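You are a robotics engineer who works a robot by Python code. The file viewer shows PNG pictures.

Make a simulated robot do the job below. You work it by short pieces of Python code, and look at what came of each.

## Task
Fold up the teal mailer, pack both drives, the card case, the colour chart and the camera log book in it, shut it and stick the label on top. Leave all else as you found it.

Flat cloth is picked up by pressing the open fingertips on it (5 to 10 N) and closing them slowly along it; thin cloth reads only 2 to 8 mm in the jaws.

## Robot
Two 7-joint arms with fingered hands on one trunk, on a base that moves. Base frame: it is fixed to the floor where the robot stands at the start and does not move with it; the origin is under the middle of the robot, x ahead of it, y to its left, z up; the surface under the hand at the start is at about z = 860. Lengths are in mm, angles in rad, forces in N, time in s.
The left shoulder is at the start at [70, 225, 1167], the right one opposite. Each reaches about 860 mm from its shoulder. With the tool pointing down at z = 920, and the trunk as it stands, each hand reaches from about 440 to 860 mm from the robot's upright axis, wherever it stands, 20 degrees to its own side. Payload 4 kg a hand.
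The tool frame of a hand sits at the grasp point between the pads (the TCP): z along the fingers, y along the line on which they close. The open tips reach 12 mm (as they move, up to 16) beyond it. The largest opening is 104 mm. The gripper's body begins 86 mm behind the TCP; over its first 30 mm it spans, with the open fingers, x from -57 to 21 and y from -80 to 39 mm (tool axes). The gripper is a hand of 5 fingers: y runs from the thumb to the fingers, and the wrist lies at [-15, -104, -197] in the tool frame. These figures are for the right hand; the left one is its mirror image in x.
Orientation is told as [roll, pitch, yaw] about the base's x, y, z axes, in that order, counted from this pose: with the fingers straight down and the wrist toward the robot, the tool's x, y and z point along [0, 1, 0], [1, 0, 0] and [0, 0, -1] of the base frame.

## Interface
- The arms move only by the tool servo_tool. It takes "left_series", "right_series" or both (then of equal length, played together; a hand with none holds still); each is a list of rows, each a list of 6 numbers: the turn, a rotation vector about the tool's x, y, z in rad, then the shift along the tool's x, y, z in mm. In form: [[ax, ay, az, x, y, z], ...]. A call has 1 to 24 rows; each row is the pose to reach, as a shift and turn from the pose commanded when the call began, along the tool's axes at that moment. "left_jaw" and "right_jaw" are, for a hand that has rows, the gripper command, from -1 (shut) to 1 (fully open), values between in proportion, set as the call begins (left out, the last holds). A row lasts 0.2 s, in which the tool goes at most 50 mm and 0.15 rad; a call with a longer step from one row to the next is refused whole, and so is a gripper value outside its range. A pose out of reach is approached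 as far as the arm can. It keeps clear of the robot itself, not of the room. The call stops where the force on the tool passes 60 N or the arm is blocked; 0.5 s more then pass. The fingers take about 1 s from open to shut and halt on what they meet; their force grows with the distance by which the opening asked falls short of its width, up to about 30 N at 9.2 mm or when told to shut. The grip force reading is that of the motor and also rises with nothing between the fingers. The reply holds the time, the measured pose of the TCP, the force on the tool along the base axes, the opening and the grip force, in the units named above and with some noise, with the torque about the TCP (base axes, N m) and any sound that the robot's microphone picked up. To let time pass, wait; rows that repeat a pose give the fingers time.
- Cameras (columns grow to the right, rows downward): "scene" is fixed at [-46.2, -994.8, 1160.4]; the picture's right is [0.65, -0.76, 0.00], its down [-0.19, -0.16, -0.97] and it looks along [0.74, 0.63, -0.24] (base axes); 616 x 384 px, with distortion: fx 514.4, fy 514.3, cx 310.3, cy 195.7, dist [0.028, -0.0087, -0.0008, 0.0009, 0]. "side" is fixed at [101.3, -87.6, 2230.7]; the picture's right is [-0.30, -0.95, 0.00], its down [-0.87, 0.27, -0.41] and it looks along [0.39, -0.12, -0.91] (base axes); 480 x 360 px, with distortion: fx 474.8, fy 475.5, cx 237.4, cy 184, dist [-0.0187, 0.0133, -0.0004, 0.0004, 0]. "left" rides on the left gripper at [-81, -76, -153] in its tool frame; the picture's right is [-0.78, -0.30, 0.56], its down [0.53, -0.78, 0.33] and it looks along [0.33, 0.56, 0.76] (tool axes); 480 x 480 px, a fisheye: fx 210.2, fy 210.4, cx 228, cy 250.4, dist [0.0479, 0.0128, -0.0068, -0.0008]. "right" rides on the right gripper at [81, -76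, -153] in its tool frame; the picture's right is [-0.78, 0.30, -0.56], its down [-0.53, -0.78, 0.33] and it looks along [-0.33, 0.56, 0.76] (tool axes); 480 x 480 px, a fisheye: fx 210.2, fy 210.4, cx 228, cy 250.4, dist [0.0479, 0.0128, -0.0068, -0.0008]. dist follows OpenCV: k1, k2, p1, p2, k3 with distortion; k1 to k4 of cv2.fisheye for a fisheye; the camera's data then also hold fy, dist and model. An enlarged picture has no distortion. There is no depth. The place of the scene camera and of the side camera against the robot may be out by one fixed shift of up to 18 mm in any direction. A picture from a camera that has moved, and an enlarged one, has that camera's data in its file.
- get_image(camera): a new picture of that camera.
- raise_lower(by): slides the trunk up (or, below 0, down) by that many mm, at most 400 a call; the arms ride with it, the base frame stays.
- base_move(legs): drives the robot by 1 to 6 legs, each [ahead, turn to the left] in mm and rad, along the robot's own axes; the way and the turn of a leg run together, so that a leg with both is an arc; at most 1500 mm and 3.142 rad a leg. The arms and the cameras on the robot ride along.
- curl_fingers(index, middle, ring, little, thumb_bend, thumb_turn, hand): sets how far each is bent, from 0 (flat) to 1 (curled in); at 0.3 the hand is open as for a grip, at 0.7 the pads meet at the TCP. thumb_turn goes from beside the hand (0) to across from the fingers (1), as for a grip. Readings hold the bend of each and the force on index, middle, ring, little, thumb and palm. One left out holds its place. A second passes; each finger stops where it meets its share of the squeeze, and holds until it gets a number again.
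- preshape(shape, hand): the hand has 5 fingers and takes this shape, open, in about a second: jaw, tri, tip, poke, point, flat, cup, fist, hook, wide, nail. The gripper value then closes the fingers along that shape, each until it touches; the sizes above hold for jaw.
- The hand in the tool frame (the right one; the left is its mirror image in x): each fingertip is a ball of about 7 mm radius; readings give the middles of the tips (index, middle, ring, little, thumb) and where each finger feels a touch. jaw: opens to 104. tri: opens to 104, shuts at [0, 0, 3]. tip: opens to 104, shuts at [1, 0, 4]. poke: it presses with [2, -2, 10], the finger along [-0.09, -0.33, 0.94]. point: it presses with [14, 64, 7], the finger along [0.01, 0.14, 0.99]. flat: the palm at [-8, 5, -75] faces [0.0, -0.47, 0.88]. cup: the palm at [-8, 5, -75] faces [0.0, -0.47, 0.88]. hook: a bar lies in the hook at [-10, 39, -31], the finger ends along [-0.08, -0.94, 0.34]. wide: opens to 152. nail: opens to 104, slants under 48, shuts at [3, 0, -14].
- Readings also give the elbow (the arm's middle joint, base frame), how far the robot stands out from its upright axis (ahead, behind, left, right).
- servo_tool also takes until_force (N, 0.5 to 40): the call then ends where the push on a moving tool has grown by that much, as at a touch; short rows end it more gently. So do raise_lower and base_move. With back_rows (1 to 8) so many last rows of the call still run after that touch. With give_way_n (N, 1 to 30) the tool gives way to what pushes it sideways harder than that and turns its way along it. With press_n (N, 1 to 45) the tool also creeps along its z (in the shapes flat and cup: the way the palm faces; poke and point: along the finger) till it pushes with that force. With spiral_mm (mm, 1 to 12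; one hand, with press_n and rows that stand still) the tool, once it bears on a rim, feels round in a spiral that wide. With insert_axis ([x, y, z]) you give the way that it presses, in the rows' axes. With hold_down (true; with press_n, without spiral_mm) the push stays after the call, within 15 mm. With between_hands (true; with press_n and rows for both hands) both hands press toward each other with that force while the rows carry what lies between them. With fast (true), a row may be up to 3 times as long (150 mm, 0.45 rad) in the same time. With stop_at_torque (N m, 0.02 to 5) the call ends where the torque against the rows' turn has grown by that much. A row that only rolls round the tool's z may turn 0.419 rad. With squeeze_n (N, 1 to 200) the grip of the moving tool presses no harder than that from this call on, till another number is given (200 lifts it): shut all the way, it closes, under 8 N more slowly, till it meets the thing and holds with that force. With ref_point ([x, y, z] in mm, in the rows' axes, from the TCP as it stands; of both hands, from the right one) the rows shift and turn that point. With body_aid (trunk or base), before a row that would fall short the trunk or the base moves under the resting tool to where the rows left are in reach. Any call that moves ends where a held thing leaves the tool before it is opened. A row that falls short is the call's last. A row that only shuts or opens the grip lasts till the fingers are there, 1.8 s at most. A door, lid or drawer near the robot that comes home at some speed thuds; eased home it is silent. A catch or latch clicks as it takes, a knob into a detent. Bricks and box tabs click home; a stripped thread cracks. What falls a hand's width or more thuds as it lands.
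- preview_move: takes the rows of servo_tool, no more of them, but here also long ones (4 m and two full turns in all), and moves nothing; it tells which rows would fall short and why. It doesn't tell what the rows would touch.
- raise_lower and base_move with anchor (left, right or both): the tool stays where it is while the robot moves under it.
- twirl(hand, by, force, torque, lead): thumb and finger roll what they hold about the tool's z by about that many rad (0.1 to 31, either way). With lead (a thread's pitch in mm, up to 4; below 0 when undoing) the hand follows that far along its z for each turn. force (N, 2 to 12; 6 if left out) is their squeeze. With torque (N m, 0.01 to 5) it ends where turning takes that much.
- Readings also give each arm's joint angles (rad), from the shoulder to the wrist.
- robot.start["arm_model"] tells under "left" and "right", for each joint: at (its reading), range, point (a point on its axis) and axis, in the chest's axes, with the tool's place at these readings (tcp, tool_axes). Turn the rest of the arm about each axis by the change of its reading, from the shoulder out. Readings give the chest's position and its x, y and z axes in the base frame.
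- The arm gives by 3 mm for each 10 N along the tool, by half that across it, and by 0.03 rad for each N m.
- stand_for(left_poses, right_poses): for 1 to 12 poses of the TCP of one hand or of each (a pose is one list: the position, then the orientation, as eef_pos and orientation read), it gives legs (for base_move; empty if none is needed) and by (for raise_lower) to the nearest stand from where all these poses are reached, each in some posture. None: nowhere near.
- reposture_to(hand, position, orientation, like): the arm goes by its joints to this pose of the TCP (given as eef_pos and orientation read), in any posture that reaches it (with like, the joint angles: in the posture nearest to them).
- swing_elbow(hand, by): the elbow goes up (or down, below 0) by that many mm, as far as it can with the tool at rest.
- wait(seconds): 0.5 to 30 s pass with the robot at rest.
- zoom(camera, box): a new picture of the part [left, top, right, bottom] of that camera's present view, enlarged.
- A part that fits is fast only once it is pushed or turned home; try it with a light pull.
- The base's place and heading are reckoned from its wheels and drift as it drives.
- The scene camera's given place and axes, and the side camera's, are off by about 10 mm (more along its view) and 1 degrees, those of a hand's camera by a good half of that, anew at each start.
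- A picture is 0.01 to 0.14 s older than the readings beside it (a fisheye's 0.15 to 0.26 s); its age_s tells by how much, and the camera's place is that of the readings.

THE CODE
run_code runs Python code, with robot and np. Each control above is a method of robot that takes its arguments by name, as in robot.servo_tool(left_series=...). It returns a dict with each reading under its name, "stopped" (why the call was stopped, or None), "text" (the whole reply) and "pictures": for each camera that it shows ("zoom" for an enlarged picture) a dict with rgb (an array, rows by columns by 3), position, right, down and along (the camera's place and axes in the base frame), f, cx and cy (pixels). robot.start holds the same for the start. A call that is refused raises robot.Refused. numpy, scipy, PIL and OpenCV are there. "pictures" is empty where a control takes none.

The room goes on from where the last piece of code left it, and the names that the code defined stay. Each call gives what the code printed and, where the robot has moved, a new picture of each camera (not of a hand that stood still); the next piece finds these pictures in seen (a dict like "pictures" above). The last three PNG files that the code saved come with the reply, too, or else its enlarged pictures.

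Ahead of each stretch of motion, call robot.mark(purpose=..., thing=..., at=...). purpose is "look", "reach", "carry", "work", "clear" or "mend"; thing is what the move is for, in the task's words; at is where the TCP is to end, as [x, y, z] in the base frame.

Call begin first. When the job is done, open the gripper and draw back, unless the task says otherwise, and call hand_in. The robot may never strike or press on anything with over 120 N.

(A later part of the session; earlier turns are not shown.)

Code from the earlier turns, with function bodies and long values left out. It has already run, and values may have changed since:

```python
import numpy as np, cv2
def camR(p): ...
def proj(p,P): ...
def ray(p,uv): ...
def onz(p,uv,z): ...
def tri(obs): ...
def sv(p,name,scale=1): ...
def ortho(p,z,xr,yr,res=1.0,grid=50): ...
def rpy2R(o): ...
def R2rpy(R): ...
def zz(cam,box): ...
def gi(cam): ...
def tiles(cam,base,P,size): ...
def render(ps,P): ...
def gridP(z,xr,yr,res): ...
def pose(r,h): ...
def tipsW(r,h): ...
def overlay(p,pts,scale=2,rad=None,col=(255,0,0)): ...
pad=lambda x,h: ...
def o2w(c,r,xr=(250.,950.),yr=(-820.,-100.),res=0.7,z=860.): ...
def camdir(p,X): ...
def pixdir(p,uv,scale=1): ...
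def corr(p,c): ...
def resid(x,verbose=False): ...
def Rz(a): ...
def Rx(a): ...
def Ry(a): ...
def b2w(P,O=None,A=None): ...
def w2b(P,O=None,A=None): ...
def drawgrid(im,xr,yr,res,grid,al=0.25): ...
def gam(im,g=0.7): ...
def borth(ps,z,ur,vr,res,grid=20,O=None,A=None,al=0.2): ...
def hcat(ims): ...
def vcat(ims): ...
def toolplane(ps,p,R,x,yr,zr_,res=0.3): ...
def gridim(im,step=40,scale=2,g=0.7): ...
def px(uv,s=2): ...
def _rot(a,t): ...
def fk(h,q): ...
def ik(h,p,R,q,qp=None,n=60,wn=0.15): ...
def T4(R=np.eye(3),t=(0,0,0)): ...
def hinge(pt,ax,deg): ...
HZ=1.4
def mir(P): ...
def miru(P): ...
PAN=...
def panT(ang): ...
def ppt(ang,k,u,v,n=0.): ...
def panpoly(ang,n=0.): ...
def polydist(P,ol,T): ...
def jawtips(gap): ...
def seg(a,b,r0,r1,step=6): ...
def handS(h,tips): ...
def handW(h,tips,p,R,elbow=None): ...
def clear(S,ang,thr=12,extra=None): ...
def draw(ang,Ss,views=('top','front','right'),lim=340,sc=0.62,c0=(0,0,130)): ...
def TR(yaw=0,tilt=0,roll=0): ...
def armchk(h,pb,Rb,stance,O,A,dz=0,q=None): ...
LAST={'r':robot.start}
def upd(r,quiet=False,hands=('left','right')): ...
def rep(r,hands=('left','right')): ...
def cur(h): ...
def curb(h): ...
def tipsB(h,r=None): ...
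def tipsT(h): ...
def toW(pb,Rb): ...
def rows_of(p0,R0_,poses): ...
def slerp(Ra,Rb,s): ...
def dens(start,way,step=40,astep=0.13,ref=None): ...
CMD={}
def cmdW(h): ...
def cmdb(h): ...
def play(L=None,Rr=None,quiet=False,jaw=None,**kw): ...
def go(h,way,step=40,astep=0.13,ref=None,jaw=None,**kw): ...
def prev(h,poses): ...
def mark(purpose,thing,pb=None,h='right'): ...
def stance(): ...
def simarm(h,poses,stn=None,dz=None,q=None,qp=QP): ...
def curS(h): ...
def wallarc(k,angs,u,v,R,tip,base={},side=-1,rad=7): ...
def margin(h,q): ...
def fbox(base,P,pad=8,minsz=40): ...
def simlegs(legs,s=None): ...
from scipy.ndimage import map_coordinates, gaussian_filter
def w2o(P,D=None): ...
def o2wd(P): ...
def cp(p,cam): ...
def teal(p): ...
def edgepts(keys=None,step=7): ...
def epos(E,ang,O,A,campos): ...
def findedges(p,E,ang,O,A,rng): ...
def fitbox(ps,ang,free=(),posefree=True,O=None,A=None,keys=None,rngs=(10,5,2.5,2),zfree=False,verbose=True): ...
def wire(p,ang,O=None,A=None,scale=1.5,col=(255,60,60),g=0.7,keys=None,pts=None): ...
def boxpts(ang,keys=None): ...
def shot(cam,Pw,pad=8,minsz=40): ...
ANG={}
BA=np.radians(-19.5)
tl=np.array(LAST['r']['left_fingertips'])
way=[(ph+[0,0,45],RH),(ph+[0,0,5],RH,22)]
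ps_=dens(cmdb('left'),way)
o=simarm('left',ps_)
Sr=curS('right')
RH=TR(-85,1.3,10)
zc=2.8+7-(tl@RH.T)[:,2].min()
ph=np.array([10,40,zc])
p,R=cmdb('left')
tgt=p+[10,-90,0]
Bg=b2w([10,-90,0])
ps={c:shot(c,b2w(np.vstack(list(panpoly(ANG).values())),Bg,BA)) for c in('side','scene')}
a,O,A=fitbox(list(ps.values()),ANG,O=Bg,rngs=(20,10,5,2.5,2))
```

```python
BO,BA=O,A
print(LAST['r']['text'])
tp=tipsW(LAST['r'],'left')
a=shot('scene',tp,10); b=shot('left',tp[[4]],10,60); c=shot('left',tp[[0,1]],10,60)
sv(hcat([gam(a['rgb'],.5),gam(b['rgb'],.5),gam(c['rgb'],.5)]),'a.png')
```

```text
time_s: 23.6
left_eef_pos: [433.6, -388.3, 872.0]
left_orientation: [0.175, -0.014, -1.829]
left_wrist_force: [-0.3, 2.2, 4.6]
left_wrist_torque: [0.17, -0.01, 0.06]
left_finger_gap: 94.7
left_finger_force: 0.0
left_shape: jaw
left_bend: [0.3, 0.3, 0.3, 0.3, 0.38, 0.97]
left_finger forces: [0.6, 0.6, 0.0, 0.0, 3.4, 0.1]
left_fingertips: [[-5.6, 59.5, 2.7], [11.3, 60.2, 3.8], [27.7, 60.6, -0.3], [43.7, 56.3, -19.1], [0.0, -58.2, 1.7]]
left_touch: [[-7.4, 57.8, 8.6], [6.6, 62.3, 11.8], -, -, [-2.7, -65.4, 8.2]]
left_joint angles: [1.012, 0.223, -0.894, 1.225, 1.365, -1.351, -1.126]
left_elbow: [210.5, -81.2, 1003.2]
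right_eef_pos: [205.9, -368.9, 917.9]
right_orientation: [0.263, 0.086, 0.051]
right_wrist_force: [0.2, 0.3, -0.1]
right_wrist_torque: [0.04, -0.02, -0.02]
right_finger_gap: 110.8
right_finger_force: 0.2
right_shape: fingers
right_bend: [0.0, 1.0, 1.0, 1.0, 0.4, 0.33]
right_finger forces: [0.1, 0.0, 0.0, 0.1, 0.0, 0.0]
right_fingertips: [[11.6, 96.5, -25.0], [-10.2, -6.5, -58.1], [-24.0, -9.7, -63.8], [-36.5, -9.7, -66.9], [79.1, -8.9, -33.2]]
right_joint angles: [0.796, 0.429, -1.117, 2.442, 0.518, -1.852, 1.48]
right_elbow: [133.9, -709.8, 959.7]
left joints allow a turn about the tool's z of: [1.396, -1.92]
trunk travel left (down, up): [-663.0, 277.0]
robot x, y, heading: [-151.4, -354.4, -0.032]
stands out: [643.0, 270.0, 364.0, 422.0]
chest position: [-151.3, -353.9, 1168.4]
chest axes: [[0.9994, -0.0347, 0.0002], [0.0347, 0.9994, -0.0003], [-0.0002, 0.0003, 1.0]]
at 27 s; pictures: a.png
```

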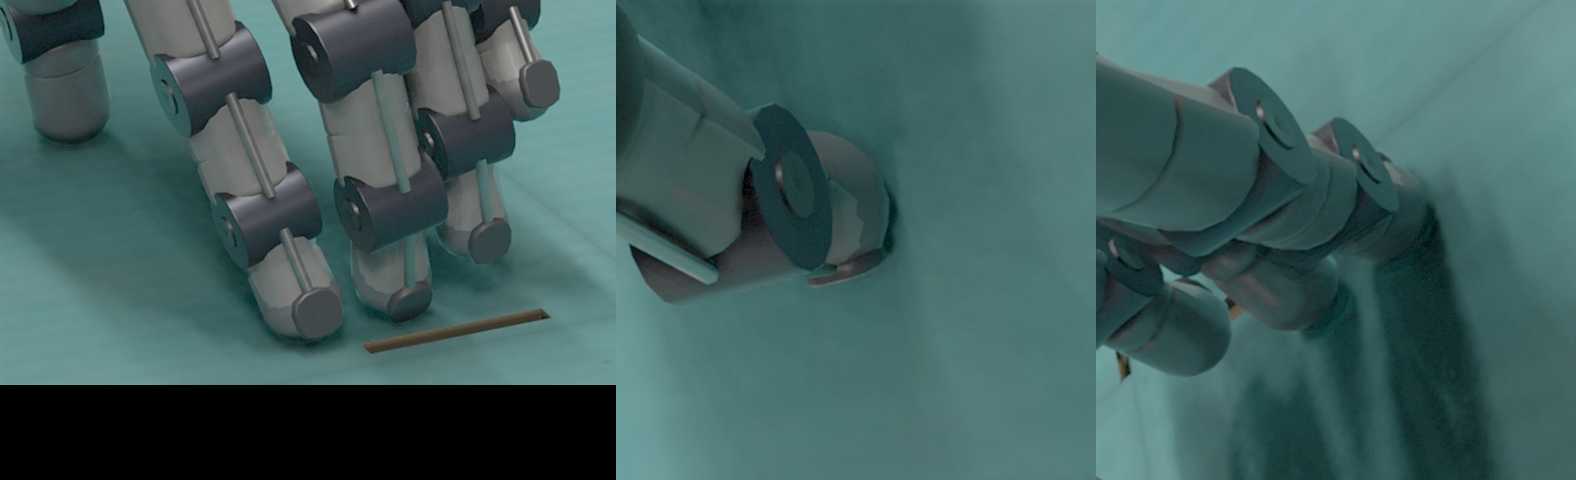

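```python
tipI=np.array([11.6,96.5,-25.]); tipsP=tipsT('right')
RF=TR(14,-5,15); vC=-40
def arcF(angs,R=None,v=None,u=-150): return wallarc('F',angs,u,vC if v is None else v,RF if R is None else R,tipI)
app=[(np.array([-178,vC-18,35.])-RF@tipI,RF),(np.array([-186,vC-14,5.])-RF@tipI,RF,20),(np.array([-176,vC-8,-16.])-RF@tipI,RF,20),(np.array([-152,vC,-12.])-RF@tipI,RF,20)]
pa=dens(cmdb('right'),app); pb_=arcF(np.arange(0,121,10))
print(prev('right',pa+pb_))
Sl=curS('left'); o=simarm('right',pa+pb_); angs=[0]*len(pa)+list(np.arange(0,121,10))
for (p,R),(q,e,el),a in zip(pa+pb_,o,angs): print(a,np.array2string(q,precision=2),round(e,1),el,[c for c in clear(handW('right',tipsP,p,R,el),{'F':a},20,Sl)][:4])
sv(draw({'F':120},[Sl,handW('right',tipsP,*pb_[-1],o[-1][2])],c0=(-60,0,100),lim=400),'a.png')
```

```text
every row is in reach
right fingertips at the last pose, as now bent (base frame): [[365.0, -353.0, 925.0], [262.0, -375.0, 959.0], [258.0, -390.0, 961.0], [257.0, -402.0, 962.0], [267.0, -283.0, 959.0]]
0 [ 0.74  0.36 -1.19  2.45  0.39 -1.92  1.54] 0.0 [-168.8 -435.4   81.2] []
0 [ 0.68  0.29 -1.26  2.45  0.26 -1.98  1.58] 0.0 [-186.7 -418.1   62.6] []
0 [ 0.62  0.23 -1.35  2.43  0.14 -1.99  1.63] 21.3 [-206.2 -402.4   46.2] []
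0 [ 0.54  0.23 -1.34  2.41  0.05 -1.99  1.57] 1.2 [-227.4 -409.8   31.2] [(16.8, 'index_tip', 'F')]
0 [ 0.44  0.23 -1.32  2.38 -0.04 -1.94  1.49] 0.0 [-254.  -417.4   15.9] [(12.9, 'index_tip', 'F')]
0 [ 0.35  0.22 -1.26  2.35 -0.1  -1.89  1.41] 0.0 [-277.  -423.2    5.2] [(9.0, 'index_tip', 'F'), (14.2, 'index', 'F')]
0 [ 0.28  0.21 -1.2   2.32 -0.15 -1.84  1.33] 0.0 [-298.9 -427.    -3. ] [(11.1, 'index_tip', 'F'), (11.2, 'index', 'F')]
0 [ 0.24  0.18 -1.13  2.3  -0.15 -1.82  1.25] 0.0 [-310.5 -421.6   -7.1] [(0.1, 'index', 'F'), (2.8, 'index_tip', 'F')]
0 [ 0.22  0.16 -1.07  2.28 -0.15 -1.8   1.19] 0.0 [-317.8 -415.1   -9.5] [(-9.0, 'index', 'F'), (0.4, 'index_tip', 'F')]
0 [ 0.2   0.13 -1.04  2.29 -0.17 -1.81  1.14] 0.0 [-326.8 -409.5  -11.9] [(-9.2, 'index', 'F'), (-4.6, 'index_tip', 'F')]
10 [ 0.19  0.09 -1.01  2.31 -0.19 -1.85  1.1 ] 0.0 [-333.4 -398.8  -13.4] [(-8.0, 'index', 'F'), (-3.8, 'index_tip', 'F')]
20 [ 0.19  0.06 -0.99  2.32 -0.2  -1.89  1.05] 0.0 [-337.6 -387.7  -13.8] [(-9.3, 'index', 'F'), (-3.0, 'index_tip', 'F')]
30 [ 0.19  0.02 -0.96  2.33 -0.2  -1.92  1.01] 0.0 [-339.3 -376.7  -13.3] [(-6.4, 'index', 'F'), (-2.1, 'index_tip', 'F')]
40 [ 0.2  -0.01 -0.92  2.34 -0.2  -1.95  0.97] 0.0 [-338.4 -366.3  -12. ] [(-3.4, 'index', 'F'), (-1.1, 'index_tip', 'F')]
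50 [ 0.22 -0.03 -0.89  2.34 -0.19 -1.98  0.94] 0.0 [-334.8 -357.2   -9.9] [(-0.7, 'index', 'F'), (-0.2, 'index_tip', 'F')]
60 [ 0.24 -0.05 -0.86  2.33 -0.18 -1.99  0.91] 4.5 [-330.5 -349.3   -7.5] [(-0.0, 'index_tip', 'F'), (1.3, 'index', 'F')]
70 [ 0.26 -0.07 -0.82  2.32 -0.16 -1.99  0.88] 10.1 [-325.2 -343.1   -5. ] [(0.0, 'index_tip', 'F'), (3.2, 'index', 'F')]
80 [ 0.29 -0.07 -0.78  2.31 -0.13 -1.99  0.87] 12.0 [-317.2 -340.1   -2.2] [(-0.0, 'index_tip', 'F'), (5.0, 'index', 'F')]
90 [ 0.32 -0.06 -0.76  2.29 -0.09 -1.99  0.87] 10.0 [-305.8 -341.     1.1] [(0.0, 'index_tip', 'F'), (6.6, 'index', 'F')]
100 [ 0.35 -0.03 -0.74  2.27 -0.04 -1.99  0.89] 3.4 [-292. -346.    5.] [(0.0, 'index_tip', 'F'), (8.0, 'index', 'F')]
110 [ 0.39  0.   -0.73  2.24  0.01 -1.97  0.92] 0.0 [-278.1 -353.8    9.1] [(-0.0, 'index_tip', 'F'), (9.1, 'index', 'F')]
120 [ 0.42  0.04 -0.73  2.22  0.06 -1.94  0.95] 0.0 [-265.3 -363.2   13.4] [(-0.0, 'index_tip', 'F'), (9.9, 'index', 'F')]
at 30 s; pictures: scene, side, a.png
```

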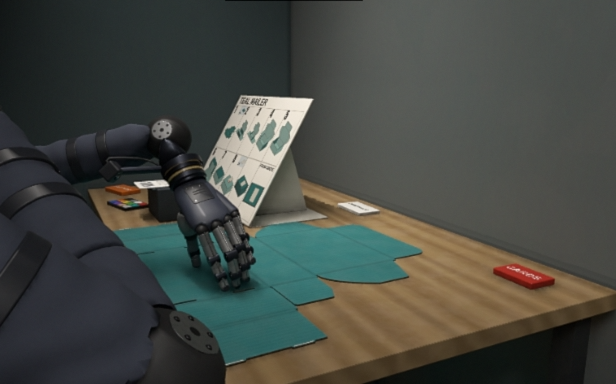

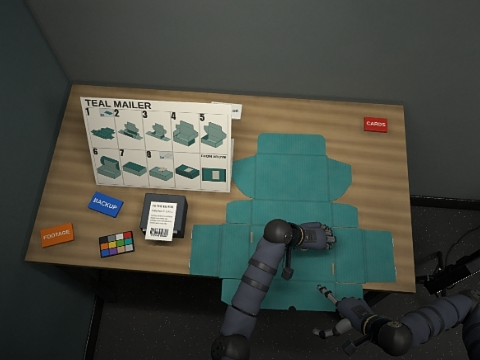

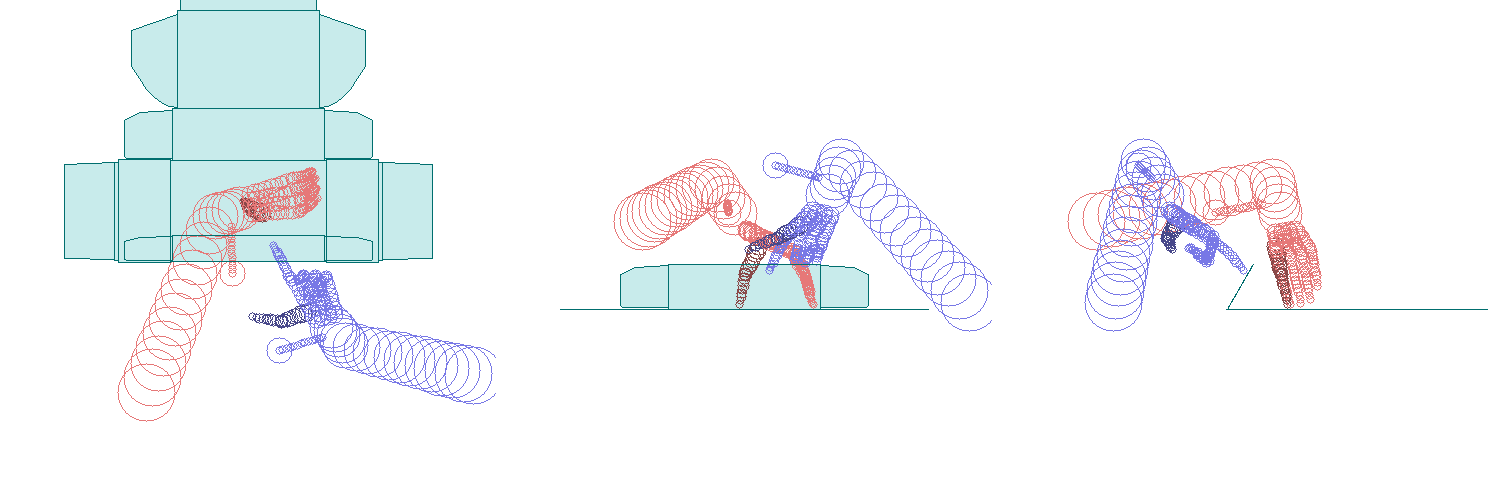

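```python
mark('work','base of the teal mailer',None,'left')
r=upd(robot.servo_tool(left_series=[[0]*6]*4,press_n=11,hold_down=True)); CMD.pop('left',None)
print(r['left_bend'],r['left_touch'],tipsB('left'))
app=[(np.array([-180,vC-18,35.])-RF@tipI,RF),(np.array([-188,vC-14,0.])-RF@tipI,RF,25),(np.array([-176,vC-8,-24.])-RF@tipI,RF,25),(np.array([-152,vC,-28.])-RF@tipI,RF,25)]
mark('reach','front wall of the teal mailer',app[-1][0])
go('right',app,quiet=True)
pb_=arcF(np.arange(0,91,10))
mark('work','front wall of the teal mailer',pb_[-1][0])
r=play(Rr=pb_+[pb_[-1]]*2)
print(r['right_bend'],r.get('right_touch'),r.get('right_mean force'),tipsB('right')[0],w2b(r['right_elbow']))
```

```text
t=31.0 stopped=None
  left box [ 21.4 -51.9  12.6] F(box) [-1.2  0.9 10.9] gap 91.3 ff [0.5, 1.6, 0.0, 0.0, 8.4, 0.0] q [ 1.01  0.22 -0.9   1.22  1.36 -1.35 -1.13]
  right box [-202.7 -110.5   59.2] F(box) [ 0.5 -0.9 -0.2] gap 110.8 ff [0.1, 0.1, 0.0, 0.0, 0.1, 0.0] q [ 0.8   0.43 -1.12  2.44  0.52 -1.85  1.48]
  > left joints allow a turn about the tool's z of: [1.222, -1.92]
[0.32, 0.3, 0.3, 0.3, 0.38, 0.97] [[-6.6, 58.7, 8.9], [7.5, 61.4, 11.3], None, None, [-4.3, -65.7, 8.5]] [[  21.  -110.3    8.9]
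 [  37.9 -110.4   11.3]
 [  53.4 -109.9   18.6]
 [  65.4 -104.4   39.9]
 [  15.7    6.5   11.1]]
t=37.2 stopped=None
  left box [ 22.1 -52.   13.3] F(box) [ 1.6  1.  11.2] gap 92.1 ff [6.5, 0.1, 0.0, 0.0, 4.9, 0.1] q [ 1.01  0.22 -0.89  1.22  1.37 -1.34 -1.14]
  right box [-183.2  -69.4   50.7] F(box) [-2.  -0.2  0.3] gap 108.9 ff [2.2, 0.0, 0.1, 0.0, 0.0, 0.1] q [ 0.84  0.32 -1.18  2.29  0.45 -1.87  1.57]
  > right joints allow a turn about the tool's z of: [1.222, -4.712]
[0.05, 1.0, 1.0, 1.0, 0.4, 0.33] [[4.0, 98.7, -17.8], None, None, None, None] [-2.88, 2.1, -0.61] [-95.  -42.8  66.4] [-150.1 -413.2  101.3]
at 37 s; pictures: scene, right, side
```

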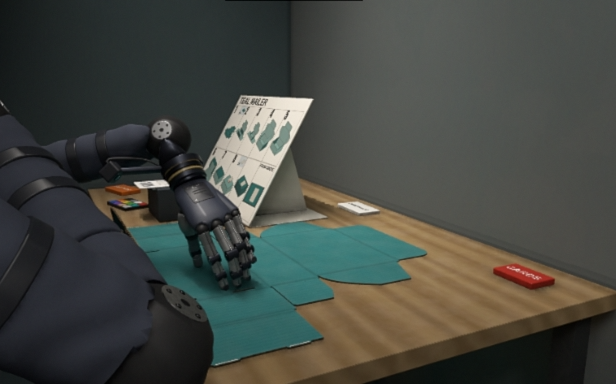

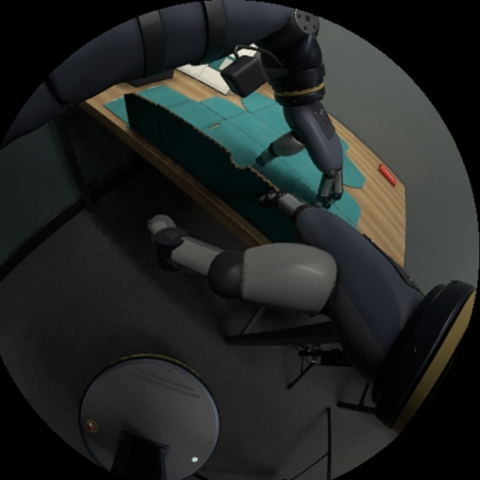

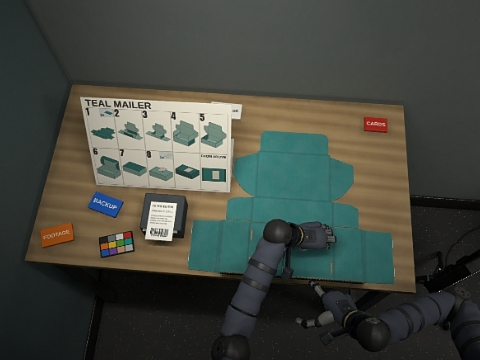

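```python
ANG={'F':88}
flat=[k for k in PAN if k not in('F','eFL','eFR')]
ps={c:shot(c,boxpts(ANG)) for c in('side','scene')}
a,O,A=fitbox(list(ps.values()),ANG,keys=flat,rngs=(12,6,2.5,2),free=('B',))
pr_=shot('right',boxpts(ANG,['F','eFL','base']))
a,_,_=fitbox([pr_],ANG,free=('F','eFL'),posefree=False,O=O,A=A,keys=['F','eFL'])
sv(wire(ps['side'],ANG,O,A,2),'a.png'); sv(wire(pr_,a,O,A,2,g=.55),'b.png'); sv(wire(ps['scene'],ANG,O,A,2),'c.png')
```

```text
fit: shift(box) [5.2 2.5 0. ] turn -1.89 {'B': (0.0, 3)} n 434 med 0.29
fit: shift(box) [0. 0. 0.] turn 0.00 {'F': (89.9, 22), 'eFL': (0.8, 20)} n 42 med 0.21
at 41 s; pictures: a.png, b.png, c.png
```

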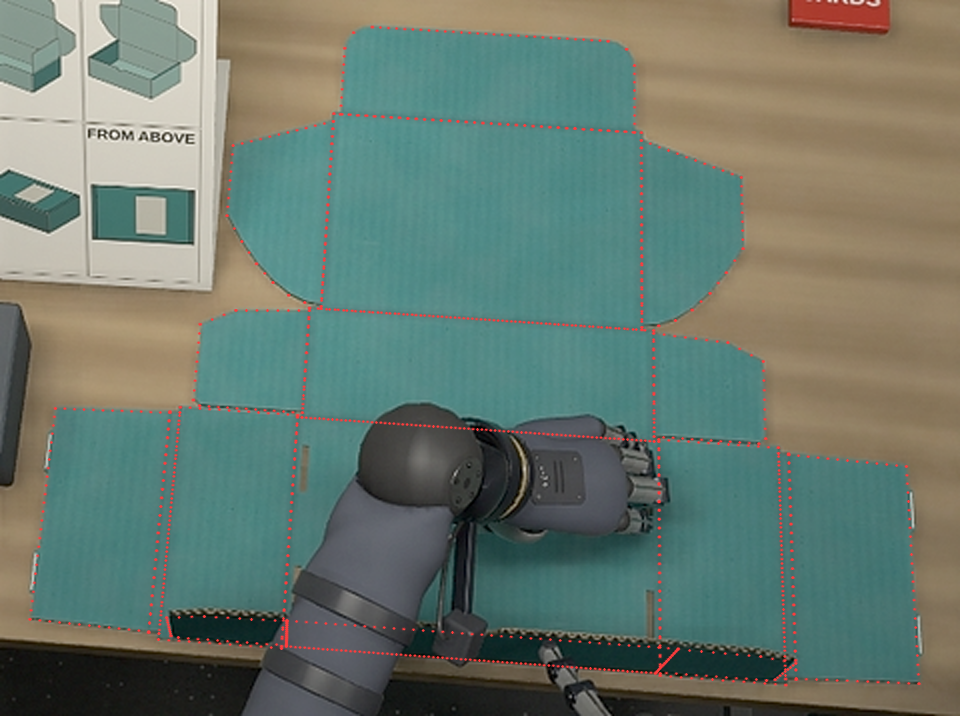

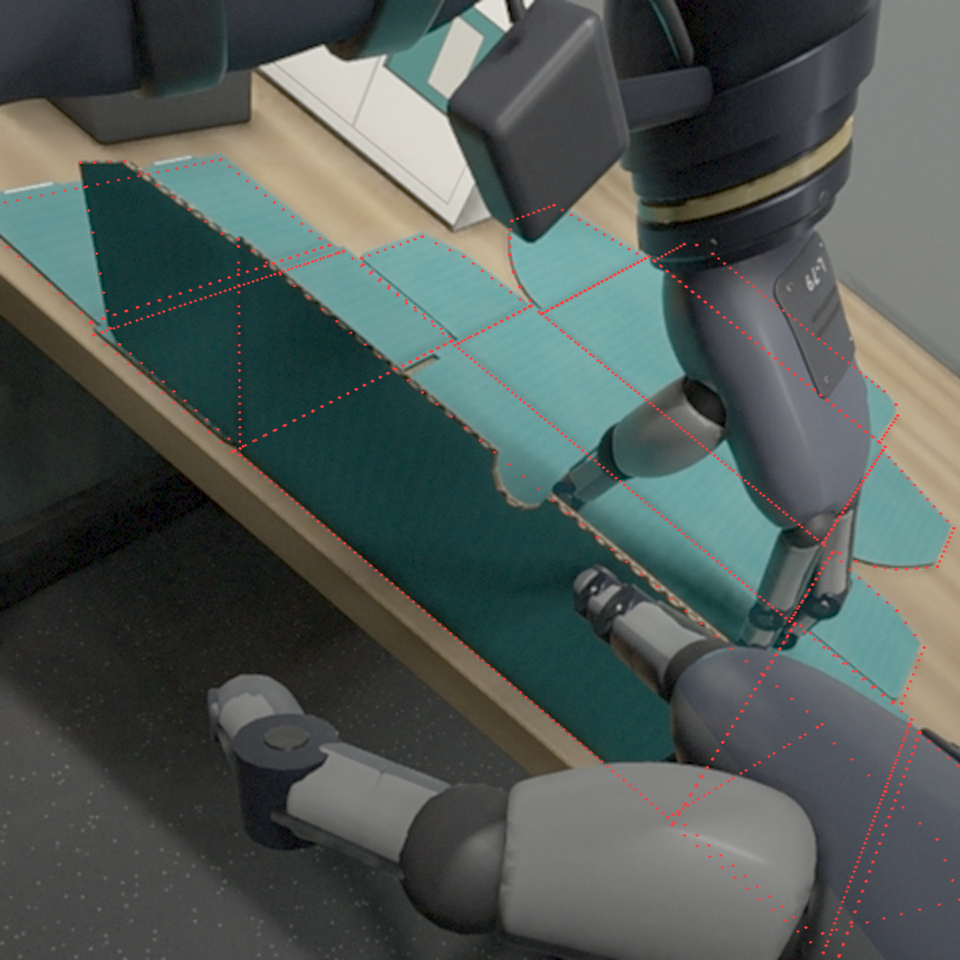

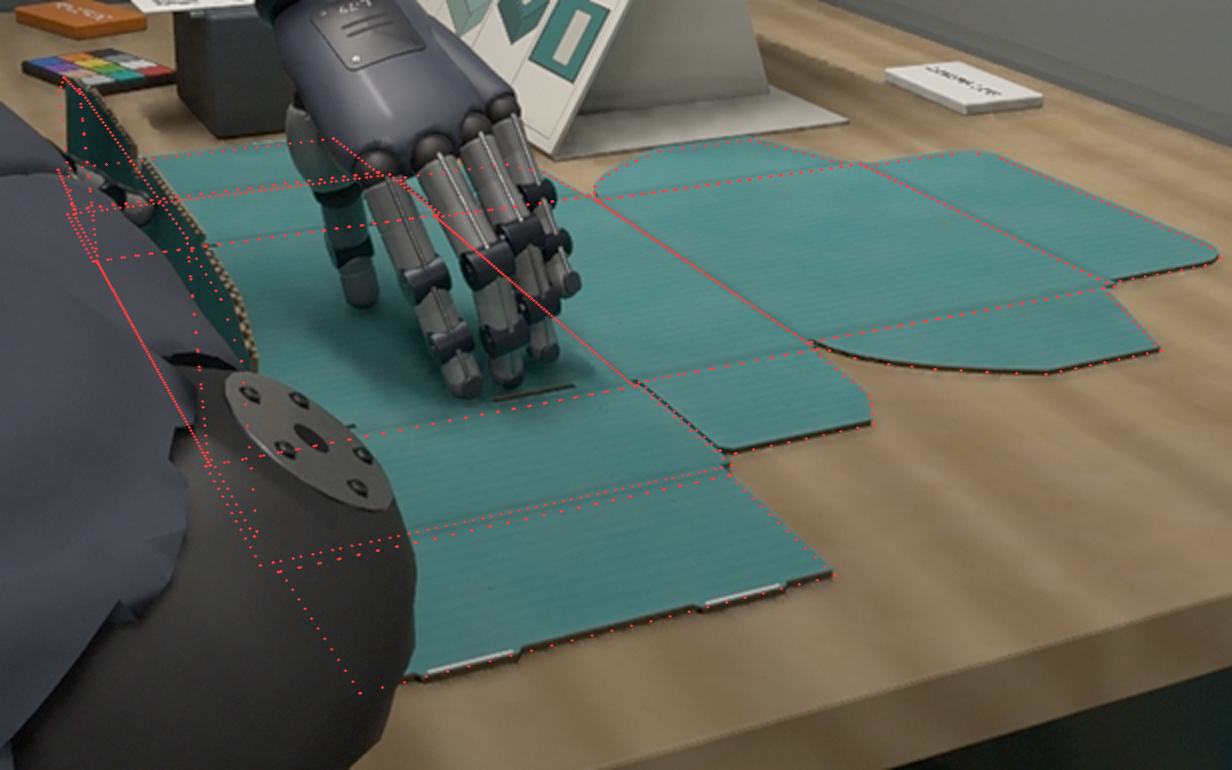

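```python
def setframe(O,A):
    global BO,BA
    BO,BA=np.array(O),A
def touchB(h):
    p,R=curb(h); return [None if t is None else (p+R@np.array(t)).round(1).tolist() for t in LAST['r'].get(h+'_touch',[])]
setframe(O,A); print(touchB('right'),tipsB('right')[0],LAST['r']['right_fingertips'][0])
RF=cmdb('right')[1]
pb_=arcF([92,99,105,105,105])
mark('work','front wall of the teal mailer',pb_[-1][0])
r=play(Rr=pb_); print(touchB('right'),tipsB('right')[0],r.get('right_mean force'))
pr_=shot('right',boxpts({'F':105},['F','eFL','base'])); sd=shot('side',boxpts({'F':105},['F','eFL','eFR','base']))
i1=hcat([wire(pr_,{'F':105},scale=1.5,g=.55),wire(sd,{'F':105},scale=1.5)])
r=play(Rr=arcF([97,87,77,67,57,57,57])); print(touchB('right'),tipsB('right')[0],r.get('right_mean force'))
pr_=shot('right',boxpts({'F':80},['F','eFL','base'])); sd=shot('side',boxpts({'F':80},['F','eFL','eFR','base']))
sv(i1,'a.png'); sv(hcat([wire(pr_,{'F':80},scale=1.5,g=.55),wire(sd,{'F':80},scale=1.5)]),'b.png')
```

```text
[[-90.6, -48.4, 61.1], None, None, None, None] [-98.6 -48.6  66.4] [7.4, 90.6, -21.7]
t=42.5 stopped=None
  left box [ 18.5 -55.   12.6] F(box) [ 0.4  1.1 11.4] gap 93.4 ff [3.1, 0.0, 0.0, 0.0, 8.5, 0.1] q [ 1.01  0.22 -0.89  1.22  1.36 -1.35 -1.14]
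  right box [-164.4  -72.    50.9] F(box) [-3.1 -0.3 -1. ] gap 113.9 ff [3.4, 0.0, 0.0, 0.1, 0.0, 0.0] q [ 0.86  0.33 -1.15  2.23  0.47 -1.82  1.53]
  > right joints allow a turn about the tool's z of: [1.222, -4.538]
[[-57.3, -37.0, 76.8], None, None, None, None] [-65.7 -36.6  77.3] [-2.43, 1.51, 0.23]
t=45.0 stopped=None
  left box [ 18.7 -54.9  12.3] F(box) [ 0.9 -0.6 11.1] gap 91.7 ff [0.8, 1.5, 0.0, 0.0, 9.0, 0.0] q [ 1.01  0.22 -0.9   1.22  1.36 -1.35 -1.13]
  right box [-218.   -72.3   35.8] F(box) [ 0.6 -0.3  0.5] gap 110.7 ff [0.1, 0.0, 0.0, 0.1, 0.1, 0.0] q [ 0.81  0.26 -1.26  2.31  0.37 -1.92  1.64]
  > right joints allow a turn about the tool's z of: [1.047, -4.712]
[] [-125.3  -38.5   53.5] [-0.21, 0.5, 0.26]
at 46 s; pictures: scene, right, side, a.png, b.png
```

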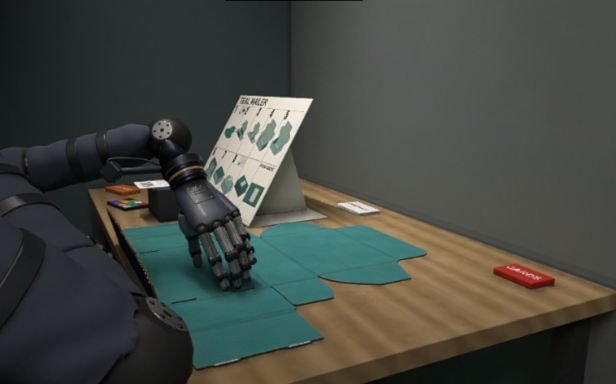

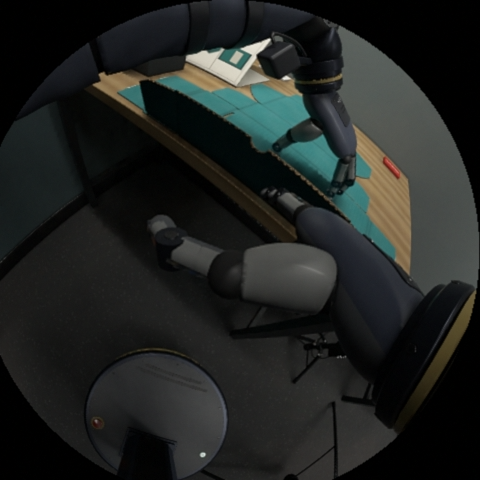

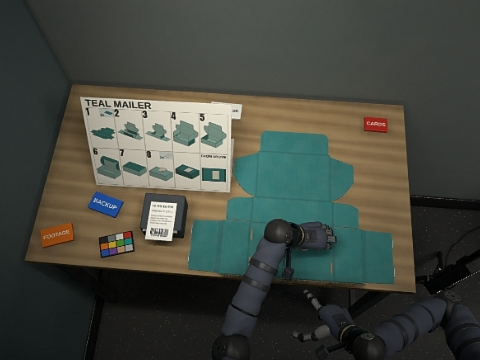

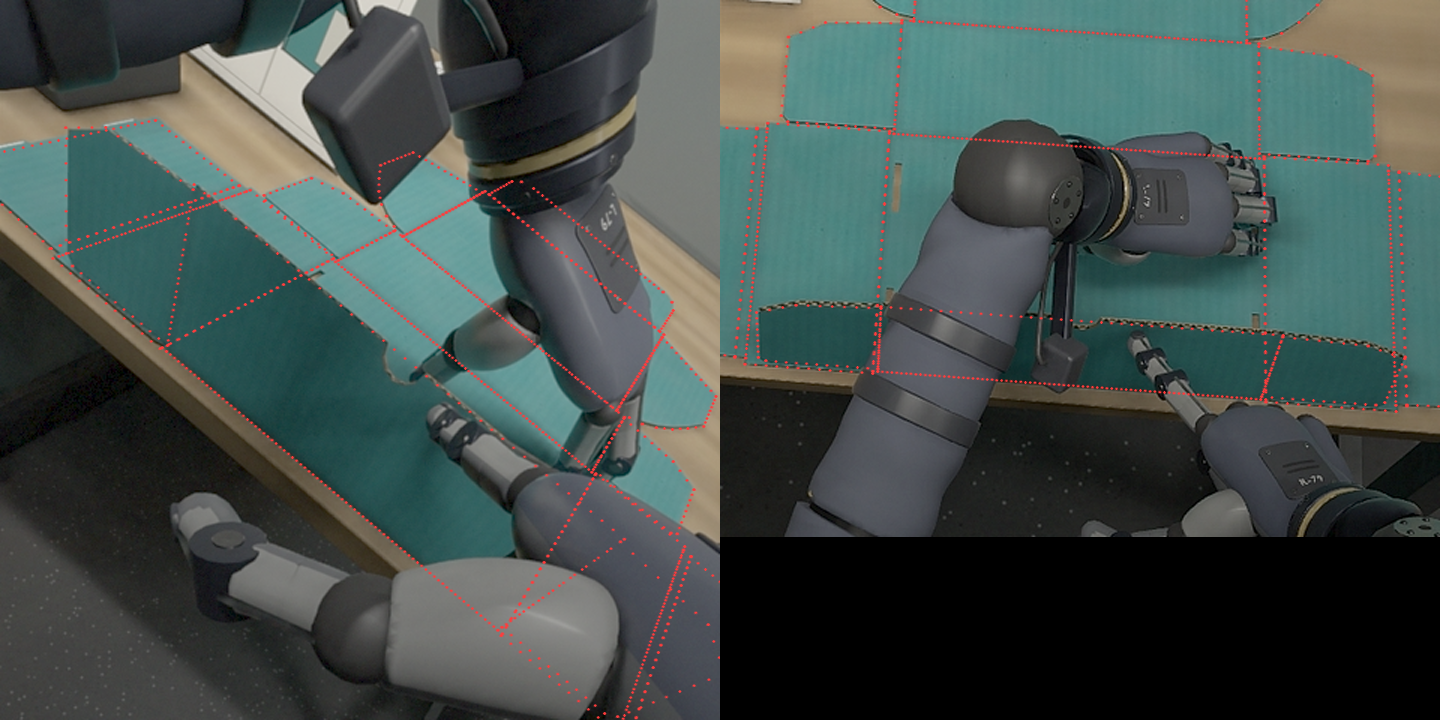

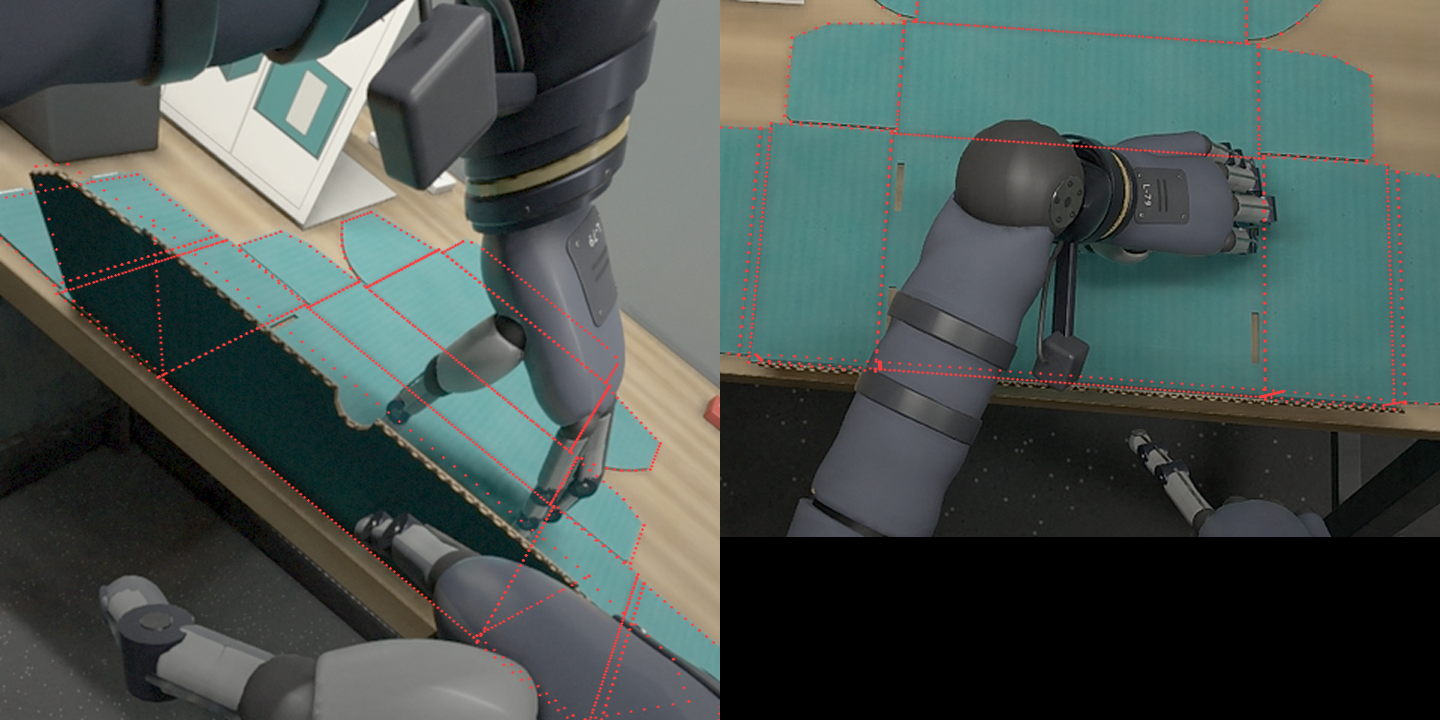

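```python
def edgescore(p,X,Nrm):
    im=p.setdefault('blur',cv2.GaussianBlur(p['rgb'].astype(np.float32),(0,0),0.6)); tl=teal(p)
    def s(Y):
        uv=proj(p,Y); return map_coordinates(tl,[uv[:,1],uv[:,0]],order=1,cval=0)
    return s(X),s(X+Nrm*4),s(X-Nrm*4)
def scanang(p,ang,k,edgek,a,b,rng,plot=False):
    "angle of crease k at which the cut edge a-b of panel edgek shows as a brown line"
    out=[]
    for t in np.arange(rng[0],rng[1],0.25):
        an={**ang,k:t}; T=panT(an)[edgek]; s=np.linspace(0,1,60)[:,None]
        X=b2w(np.c_[np.array(a)*(1-s)+np.array(b)*s,np.full(60,HZ)]@T[:3,:3].T+T[:3,3]); N=Rz(BA)@T[:3,2]
        c,l,r=edgescore(p,X,N); out.append((t,np.mean(np.clip(np.minimum(l,r)-c,0,1)),np.mean(np.abs(l-r))))
    o=np.array(out); i=o[:,1].argmax(); w=o[:,2]>o[:,2].max()*.8
    return 'line %.1f (%.3f)  step %.1f (%.3f)'%(o[i,0],o[i,1],o[w,0].mean(),o[:,2].max())
def angpix(p,ang,k,pk,uvp,pix,scale=1,rng=(-30,190)):
    pix=(np.array(pix,float)+.5)/scale-.5; ts=np.arange(*rng,0.25)
    d=[np.linalg.norm(proj(p,b2w(ppt({**ang,k:t},pk,*uvp)))-pix) for t in ts]; return ts[np.argmin(d)],round(min(d),1)
print(scanang(pr_,{},'F','F',(-165,20),(-165,120),(55,110)),'|',scanang(sd,{},'F','F',(-165,-20),(-165,-120),(55,110)))
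pr2=shot('right',boxpts({'F':80},['F','eFL','base']))
print(scanang(pr2,{},'F','F',(-165,20),(-165,120),(55,110)))
sv(wire(pr2,{'F':73},scale=2,g=.55),'a.png')
```

```text
line 74.5 (0.175)  step 75.3 (0.198) | line 68.2 (0.013)  step 76.2 (0.245)
line 74.5 (0.155)  step 77.1 (0.202)
at 48 s; pictures: a.png
```

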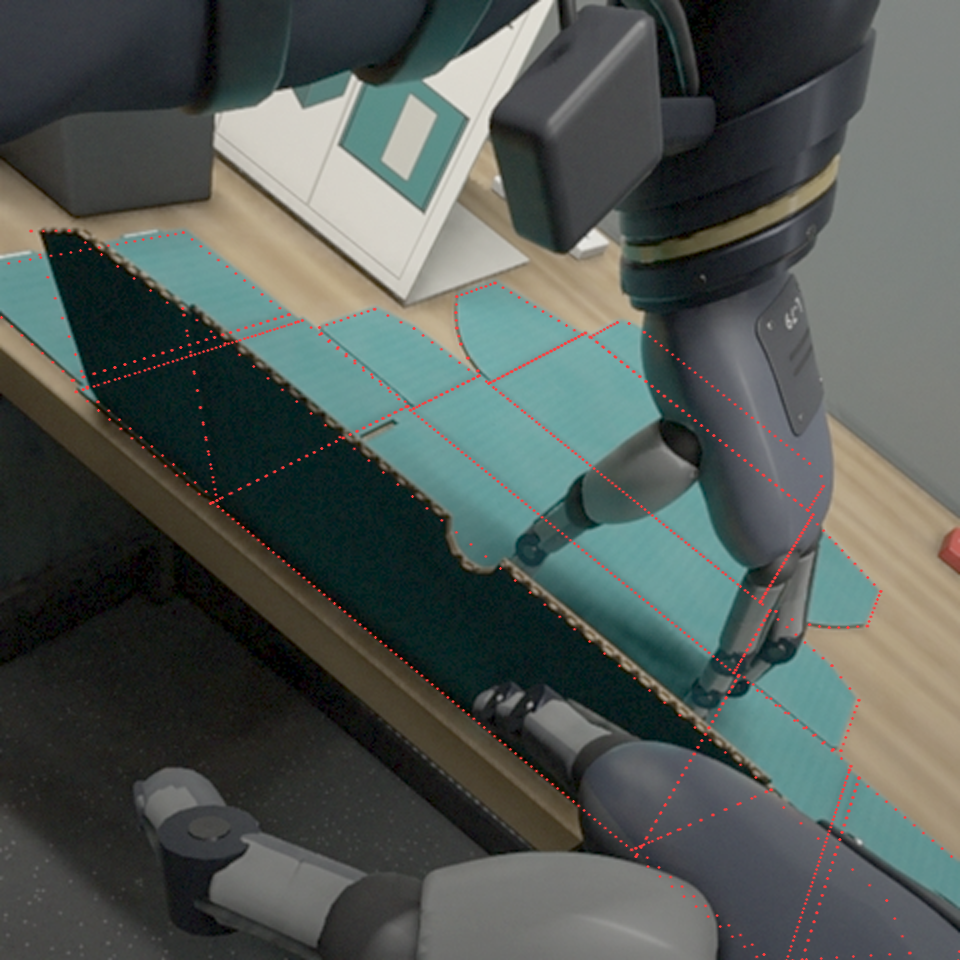

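```python
pb_=arcF([70,82,94,104,113,121,121,121],u=-146)
mark('work','front wall of the teal mailer',pb_[-1][0])
r=play(Rr=pb_); print(touchB('right'),tipsB('right')[0],r.get('right_mean force'))
sd=shot('side',boxpts({'F':120},['F','eFL','eFR','base']))
print(scanang(sd,{},'F','F',(-165,-20),(-165,-120),(100,135)))
r=play(Rr=arcF([113,103,93,83,76,76],u=-148))
pr_=shot('right',boxpts({'F':90},['F','eFL','base'])); sd2=shot('side',boxpts({'F':90},['F','eFL','eFR','base']))
print(scanang(pr_,{},'F','F',(-165,20),(-165,120),(70,110)),'|',scanang(sd2,{},'F','F',(-165,-20),(-165,-120),(70,110)))
sv(hcat([wire(sd,{'F':121},scale=1.5),wire(sd2,{'F':90},scale=1.5)]),'a.png')
```

```text
t=50.6 stopped=None
  left box [ 18.4 -55.5  13. ] F(box) [ 2.3 -1.5 11. ] gap 91.4 ff [5.4, 0.1, 0.0, 0.0, 5.7, 0.0] q [ 1.01  0.22 -0.89  1.22  1.37 -1.35 -1.14]
  right box [-147.5  -72.5   43.2] F(box) [-3.4 -0.5  3. ] gap 110.9 ff [3.7, 0.0, 0.1, 0.0, 0.0, 0.0] q [ 0.86  0.36 -1.15  2.19  0.48 -1.76  1.51]
  > right joints allow a turn about the tool's z of: [1.396, -4.363]
[[-48.5, -42.9, 59.1], None, None, None, None] [-56.8 -41.8  60.8] [-2.29, 2.13, 1.99]
line 120.5 (0.117)  step 117.6 (0.166)
t=53.0 stopped=None
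  left box [ 19.6 -56.1  12.3] F(box) [ 1.5 -1.1 12. ] gap 91.3 ff [6.1, 0.0, 0.1, 0.0, 5.8, 0.0] q [ 1.01  0.22 -0.89  1.22  1.37 -1.35 -1.13]
  right box [-197.3  -74.    43.4] F(box) [ 0.3  0.  -0.3] gap 112.3 ff [0.0, 0.0, 0.0, 0.0, 0.0, 0.1] q [ 0.83  0.29 -1.21  2.29  0.41 -1.89  1.6 ]
  > right joints allow a turn about the tool's z of: [1.047, -4.712]
line 84.8 (0.150)  step 84.3 (0.181) | line 84.5 (0.203)  step 79.6 (0.242)
at 54 s; pictures: scene, right, side, a.png
```

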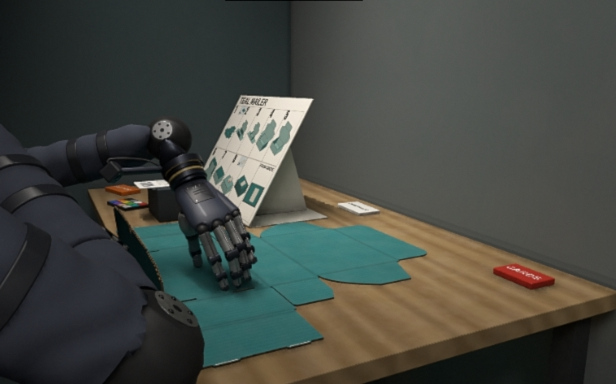

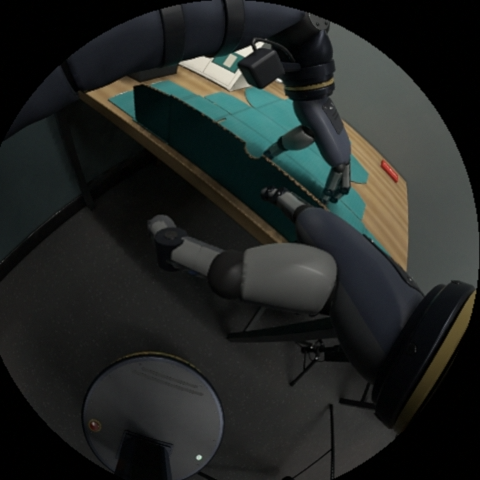

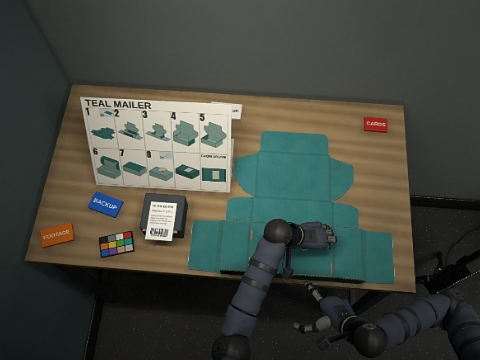

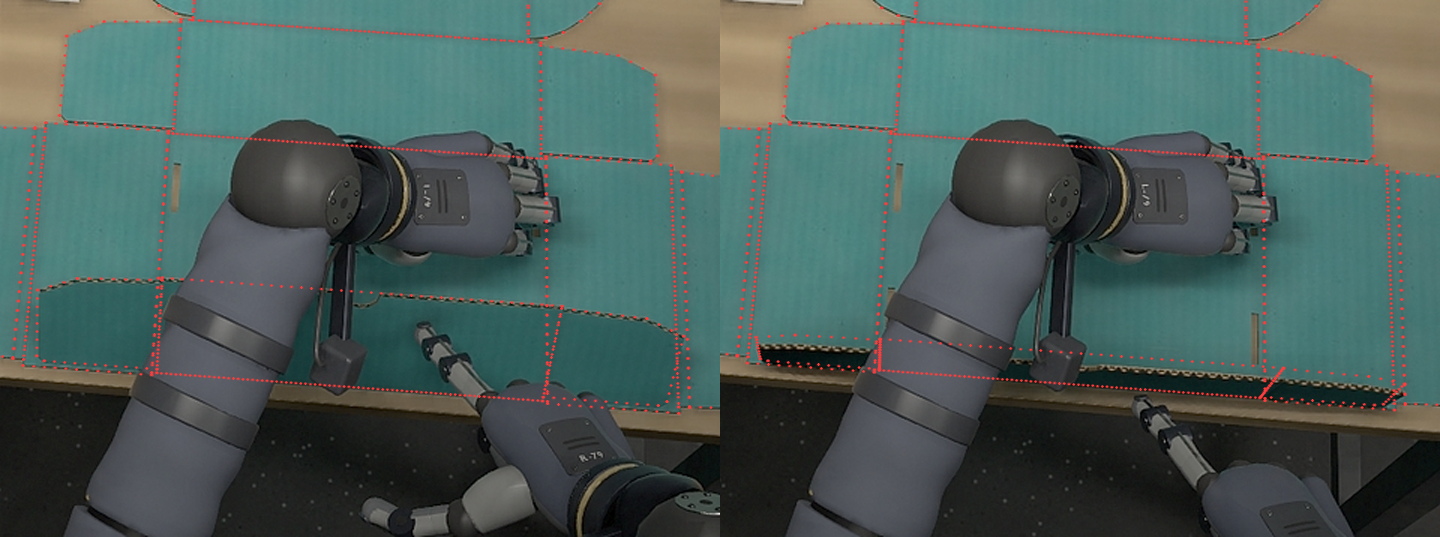

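```python
pb_=arcF([86,98,110,120,129,129,129],u=-146)
mark('work','front wall of the teal mailer',pb_[-1][0])
r=play(Rr=pb_); print(touchB('right'),tipsB('right')[0],r.get('right_mean force'))
sd=shot('side',boxpts({'F':120},['F','eFL','eFR','base']))
print(scanang(sd,{},'F','F',(-165,-20),(-165,-120),(100,140)))
pb_=arcF([121,110,99,88,78,78],u=-148)
mark('clear','front wall of the teal mailer',pb_[-1][0])
r=play(Rr=pb_)
pr_=shot('right',boxpts({'F':90},['F','eFL','base'])); sd2=shot('side',boxpts({'F':90}))
print(scanang(pr_,{},'F','F',(-165,20),(-165,120),(70,110)),'|',scanang(sd2,{},'F','F',(-165,-20),(-165,-120),(70,110)))
a,O,A=fitbox([sd2,shot('scene',boxpts(ANG))],ANG,keys=flat,rngs=(5,2.5,2))
sv(hcat([wire(pr_,{'F':90},scale=1.5,g=.55),wire(sd2,{'F':90},scale=1.5)]),'a.png')
```

```text
t=56.3 stopped=None
  left box [ 19.1 -56.   12.3] F(box) [ 1.8 -1.1 11.9] gap 90.8 ff [5.9, 0.0, 0.1, 0.0, 5.3, 0.1] q [ 1.01  0.22 -0.89  1.22  1.37 -1.35 -1.14]
  right box [-137.   -71.9   39.6] F(box) [-2.1 -0.3  2.9] gap 109.4 ff [3.4, 0.0, 0.0, 0.0, 0.1, 0.1] q [ 0.86  0.37 -1.14  2.17  0.47 -1.73  1.49]
  > right joints allow a turn about the tool's z of: [1.396, -4.363]
[[-39.3, -39.5, 54.4], None, None, None, None] [-47.  -39.5  56.9] [-2.47, 1.82, 2.37]
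line 128.8 (0.088)  step 128.0 (0.140)
t=58.6 stopped=None
  left box [ 19.2 -56.2  12.4] F(box) [ 1.2 -0.9 12.5] gap 90.9 ff [6.1, 0.0, 0.0, 0.1, 6.0, 0.0] q [ 1.01  0.22 -0.89  1.22  1.37 -1.35 -1.14]
  right box [-197.   -75.4   46. ] F(box) [-0.5  0.4 -0.7] gap 111.8 ff [0.0, 0.1, 0.0, 0.0, 0.0, 0.1] q [ 0.84  0.29 -1.21  2.29  0.43 -1.89  1.61]
  > right joints allow a turn about the tool's z of: [1.047, -4.712]
line 92.5 (0.096)  step 90.5 (0.144) | line 93.0 (0.138)  step 77.4 (0.276)
fit: shift(box) [-0.   0.1  0. ] turn 0.02 {} n 442 med 0.31
at 60 s; pictures: scene, side, a.png
```

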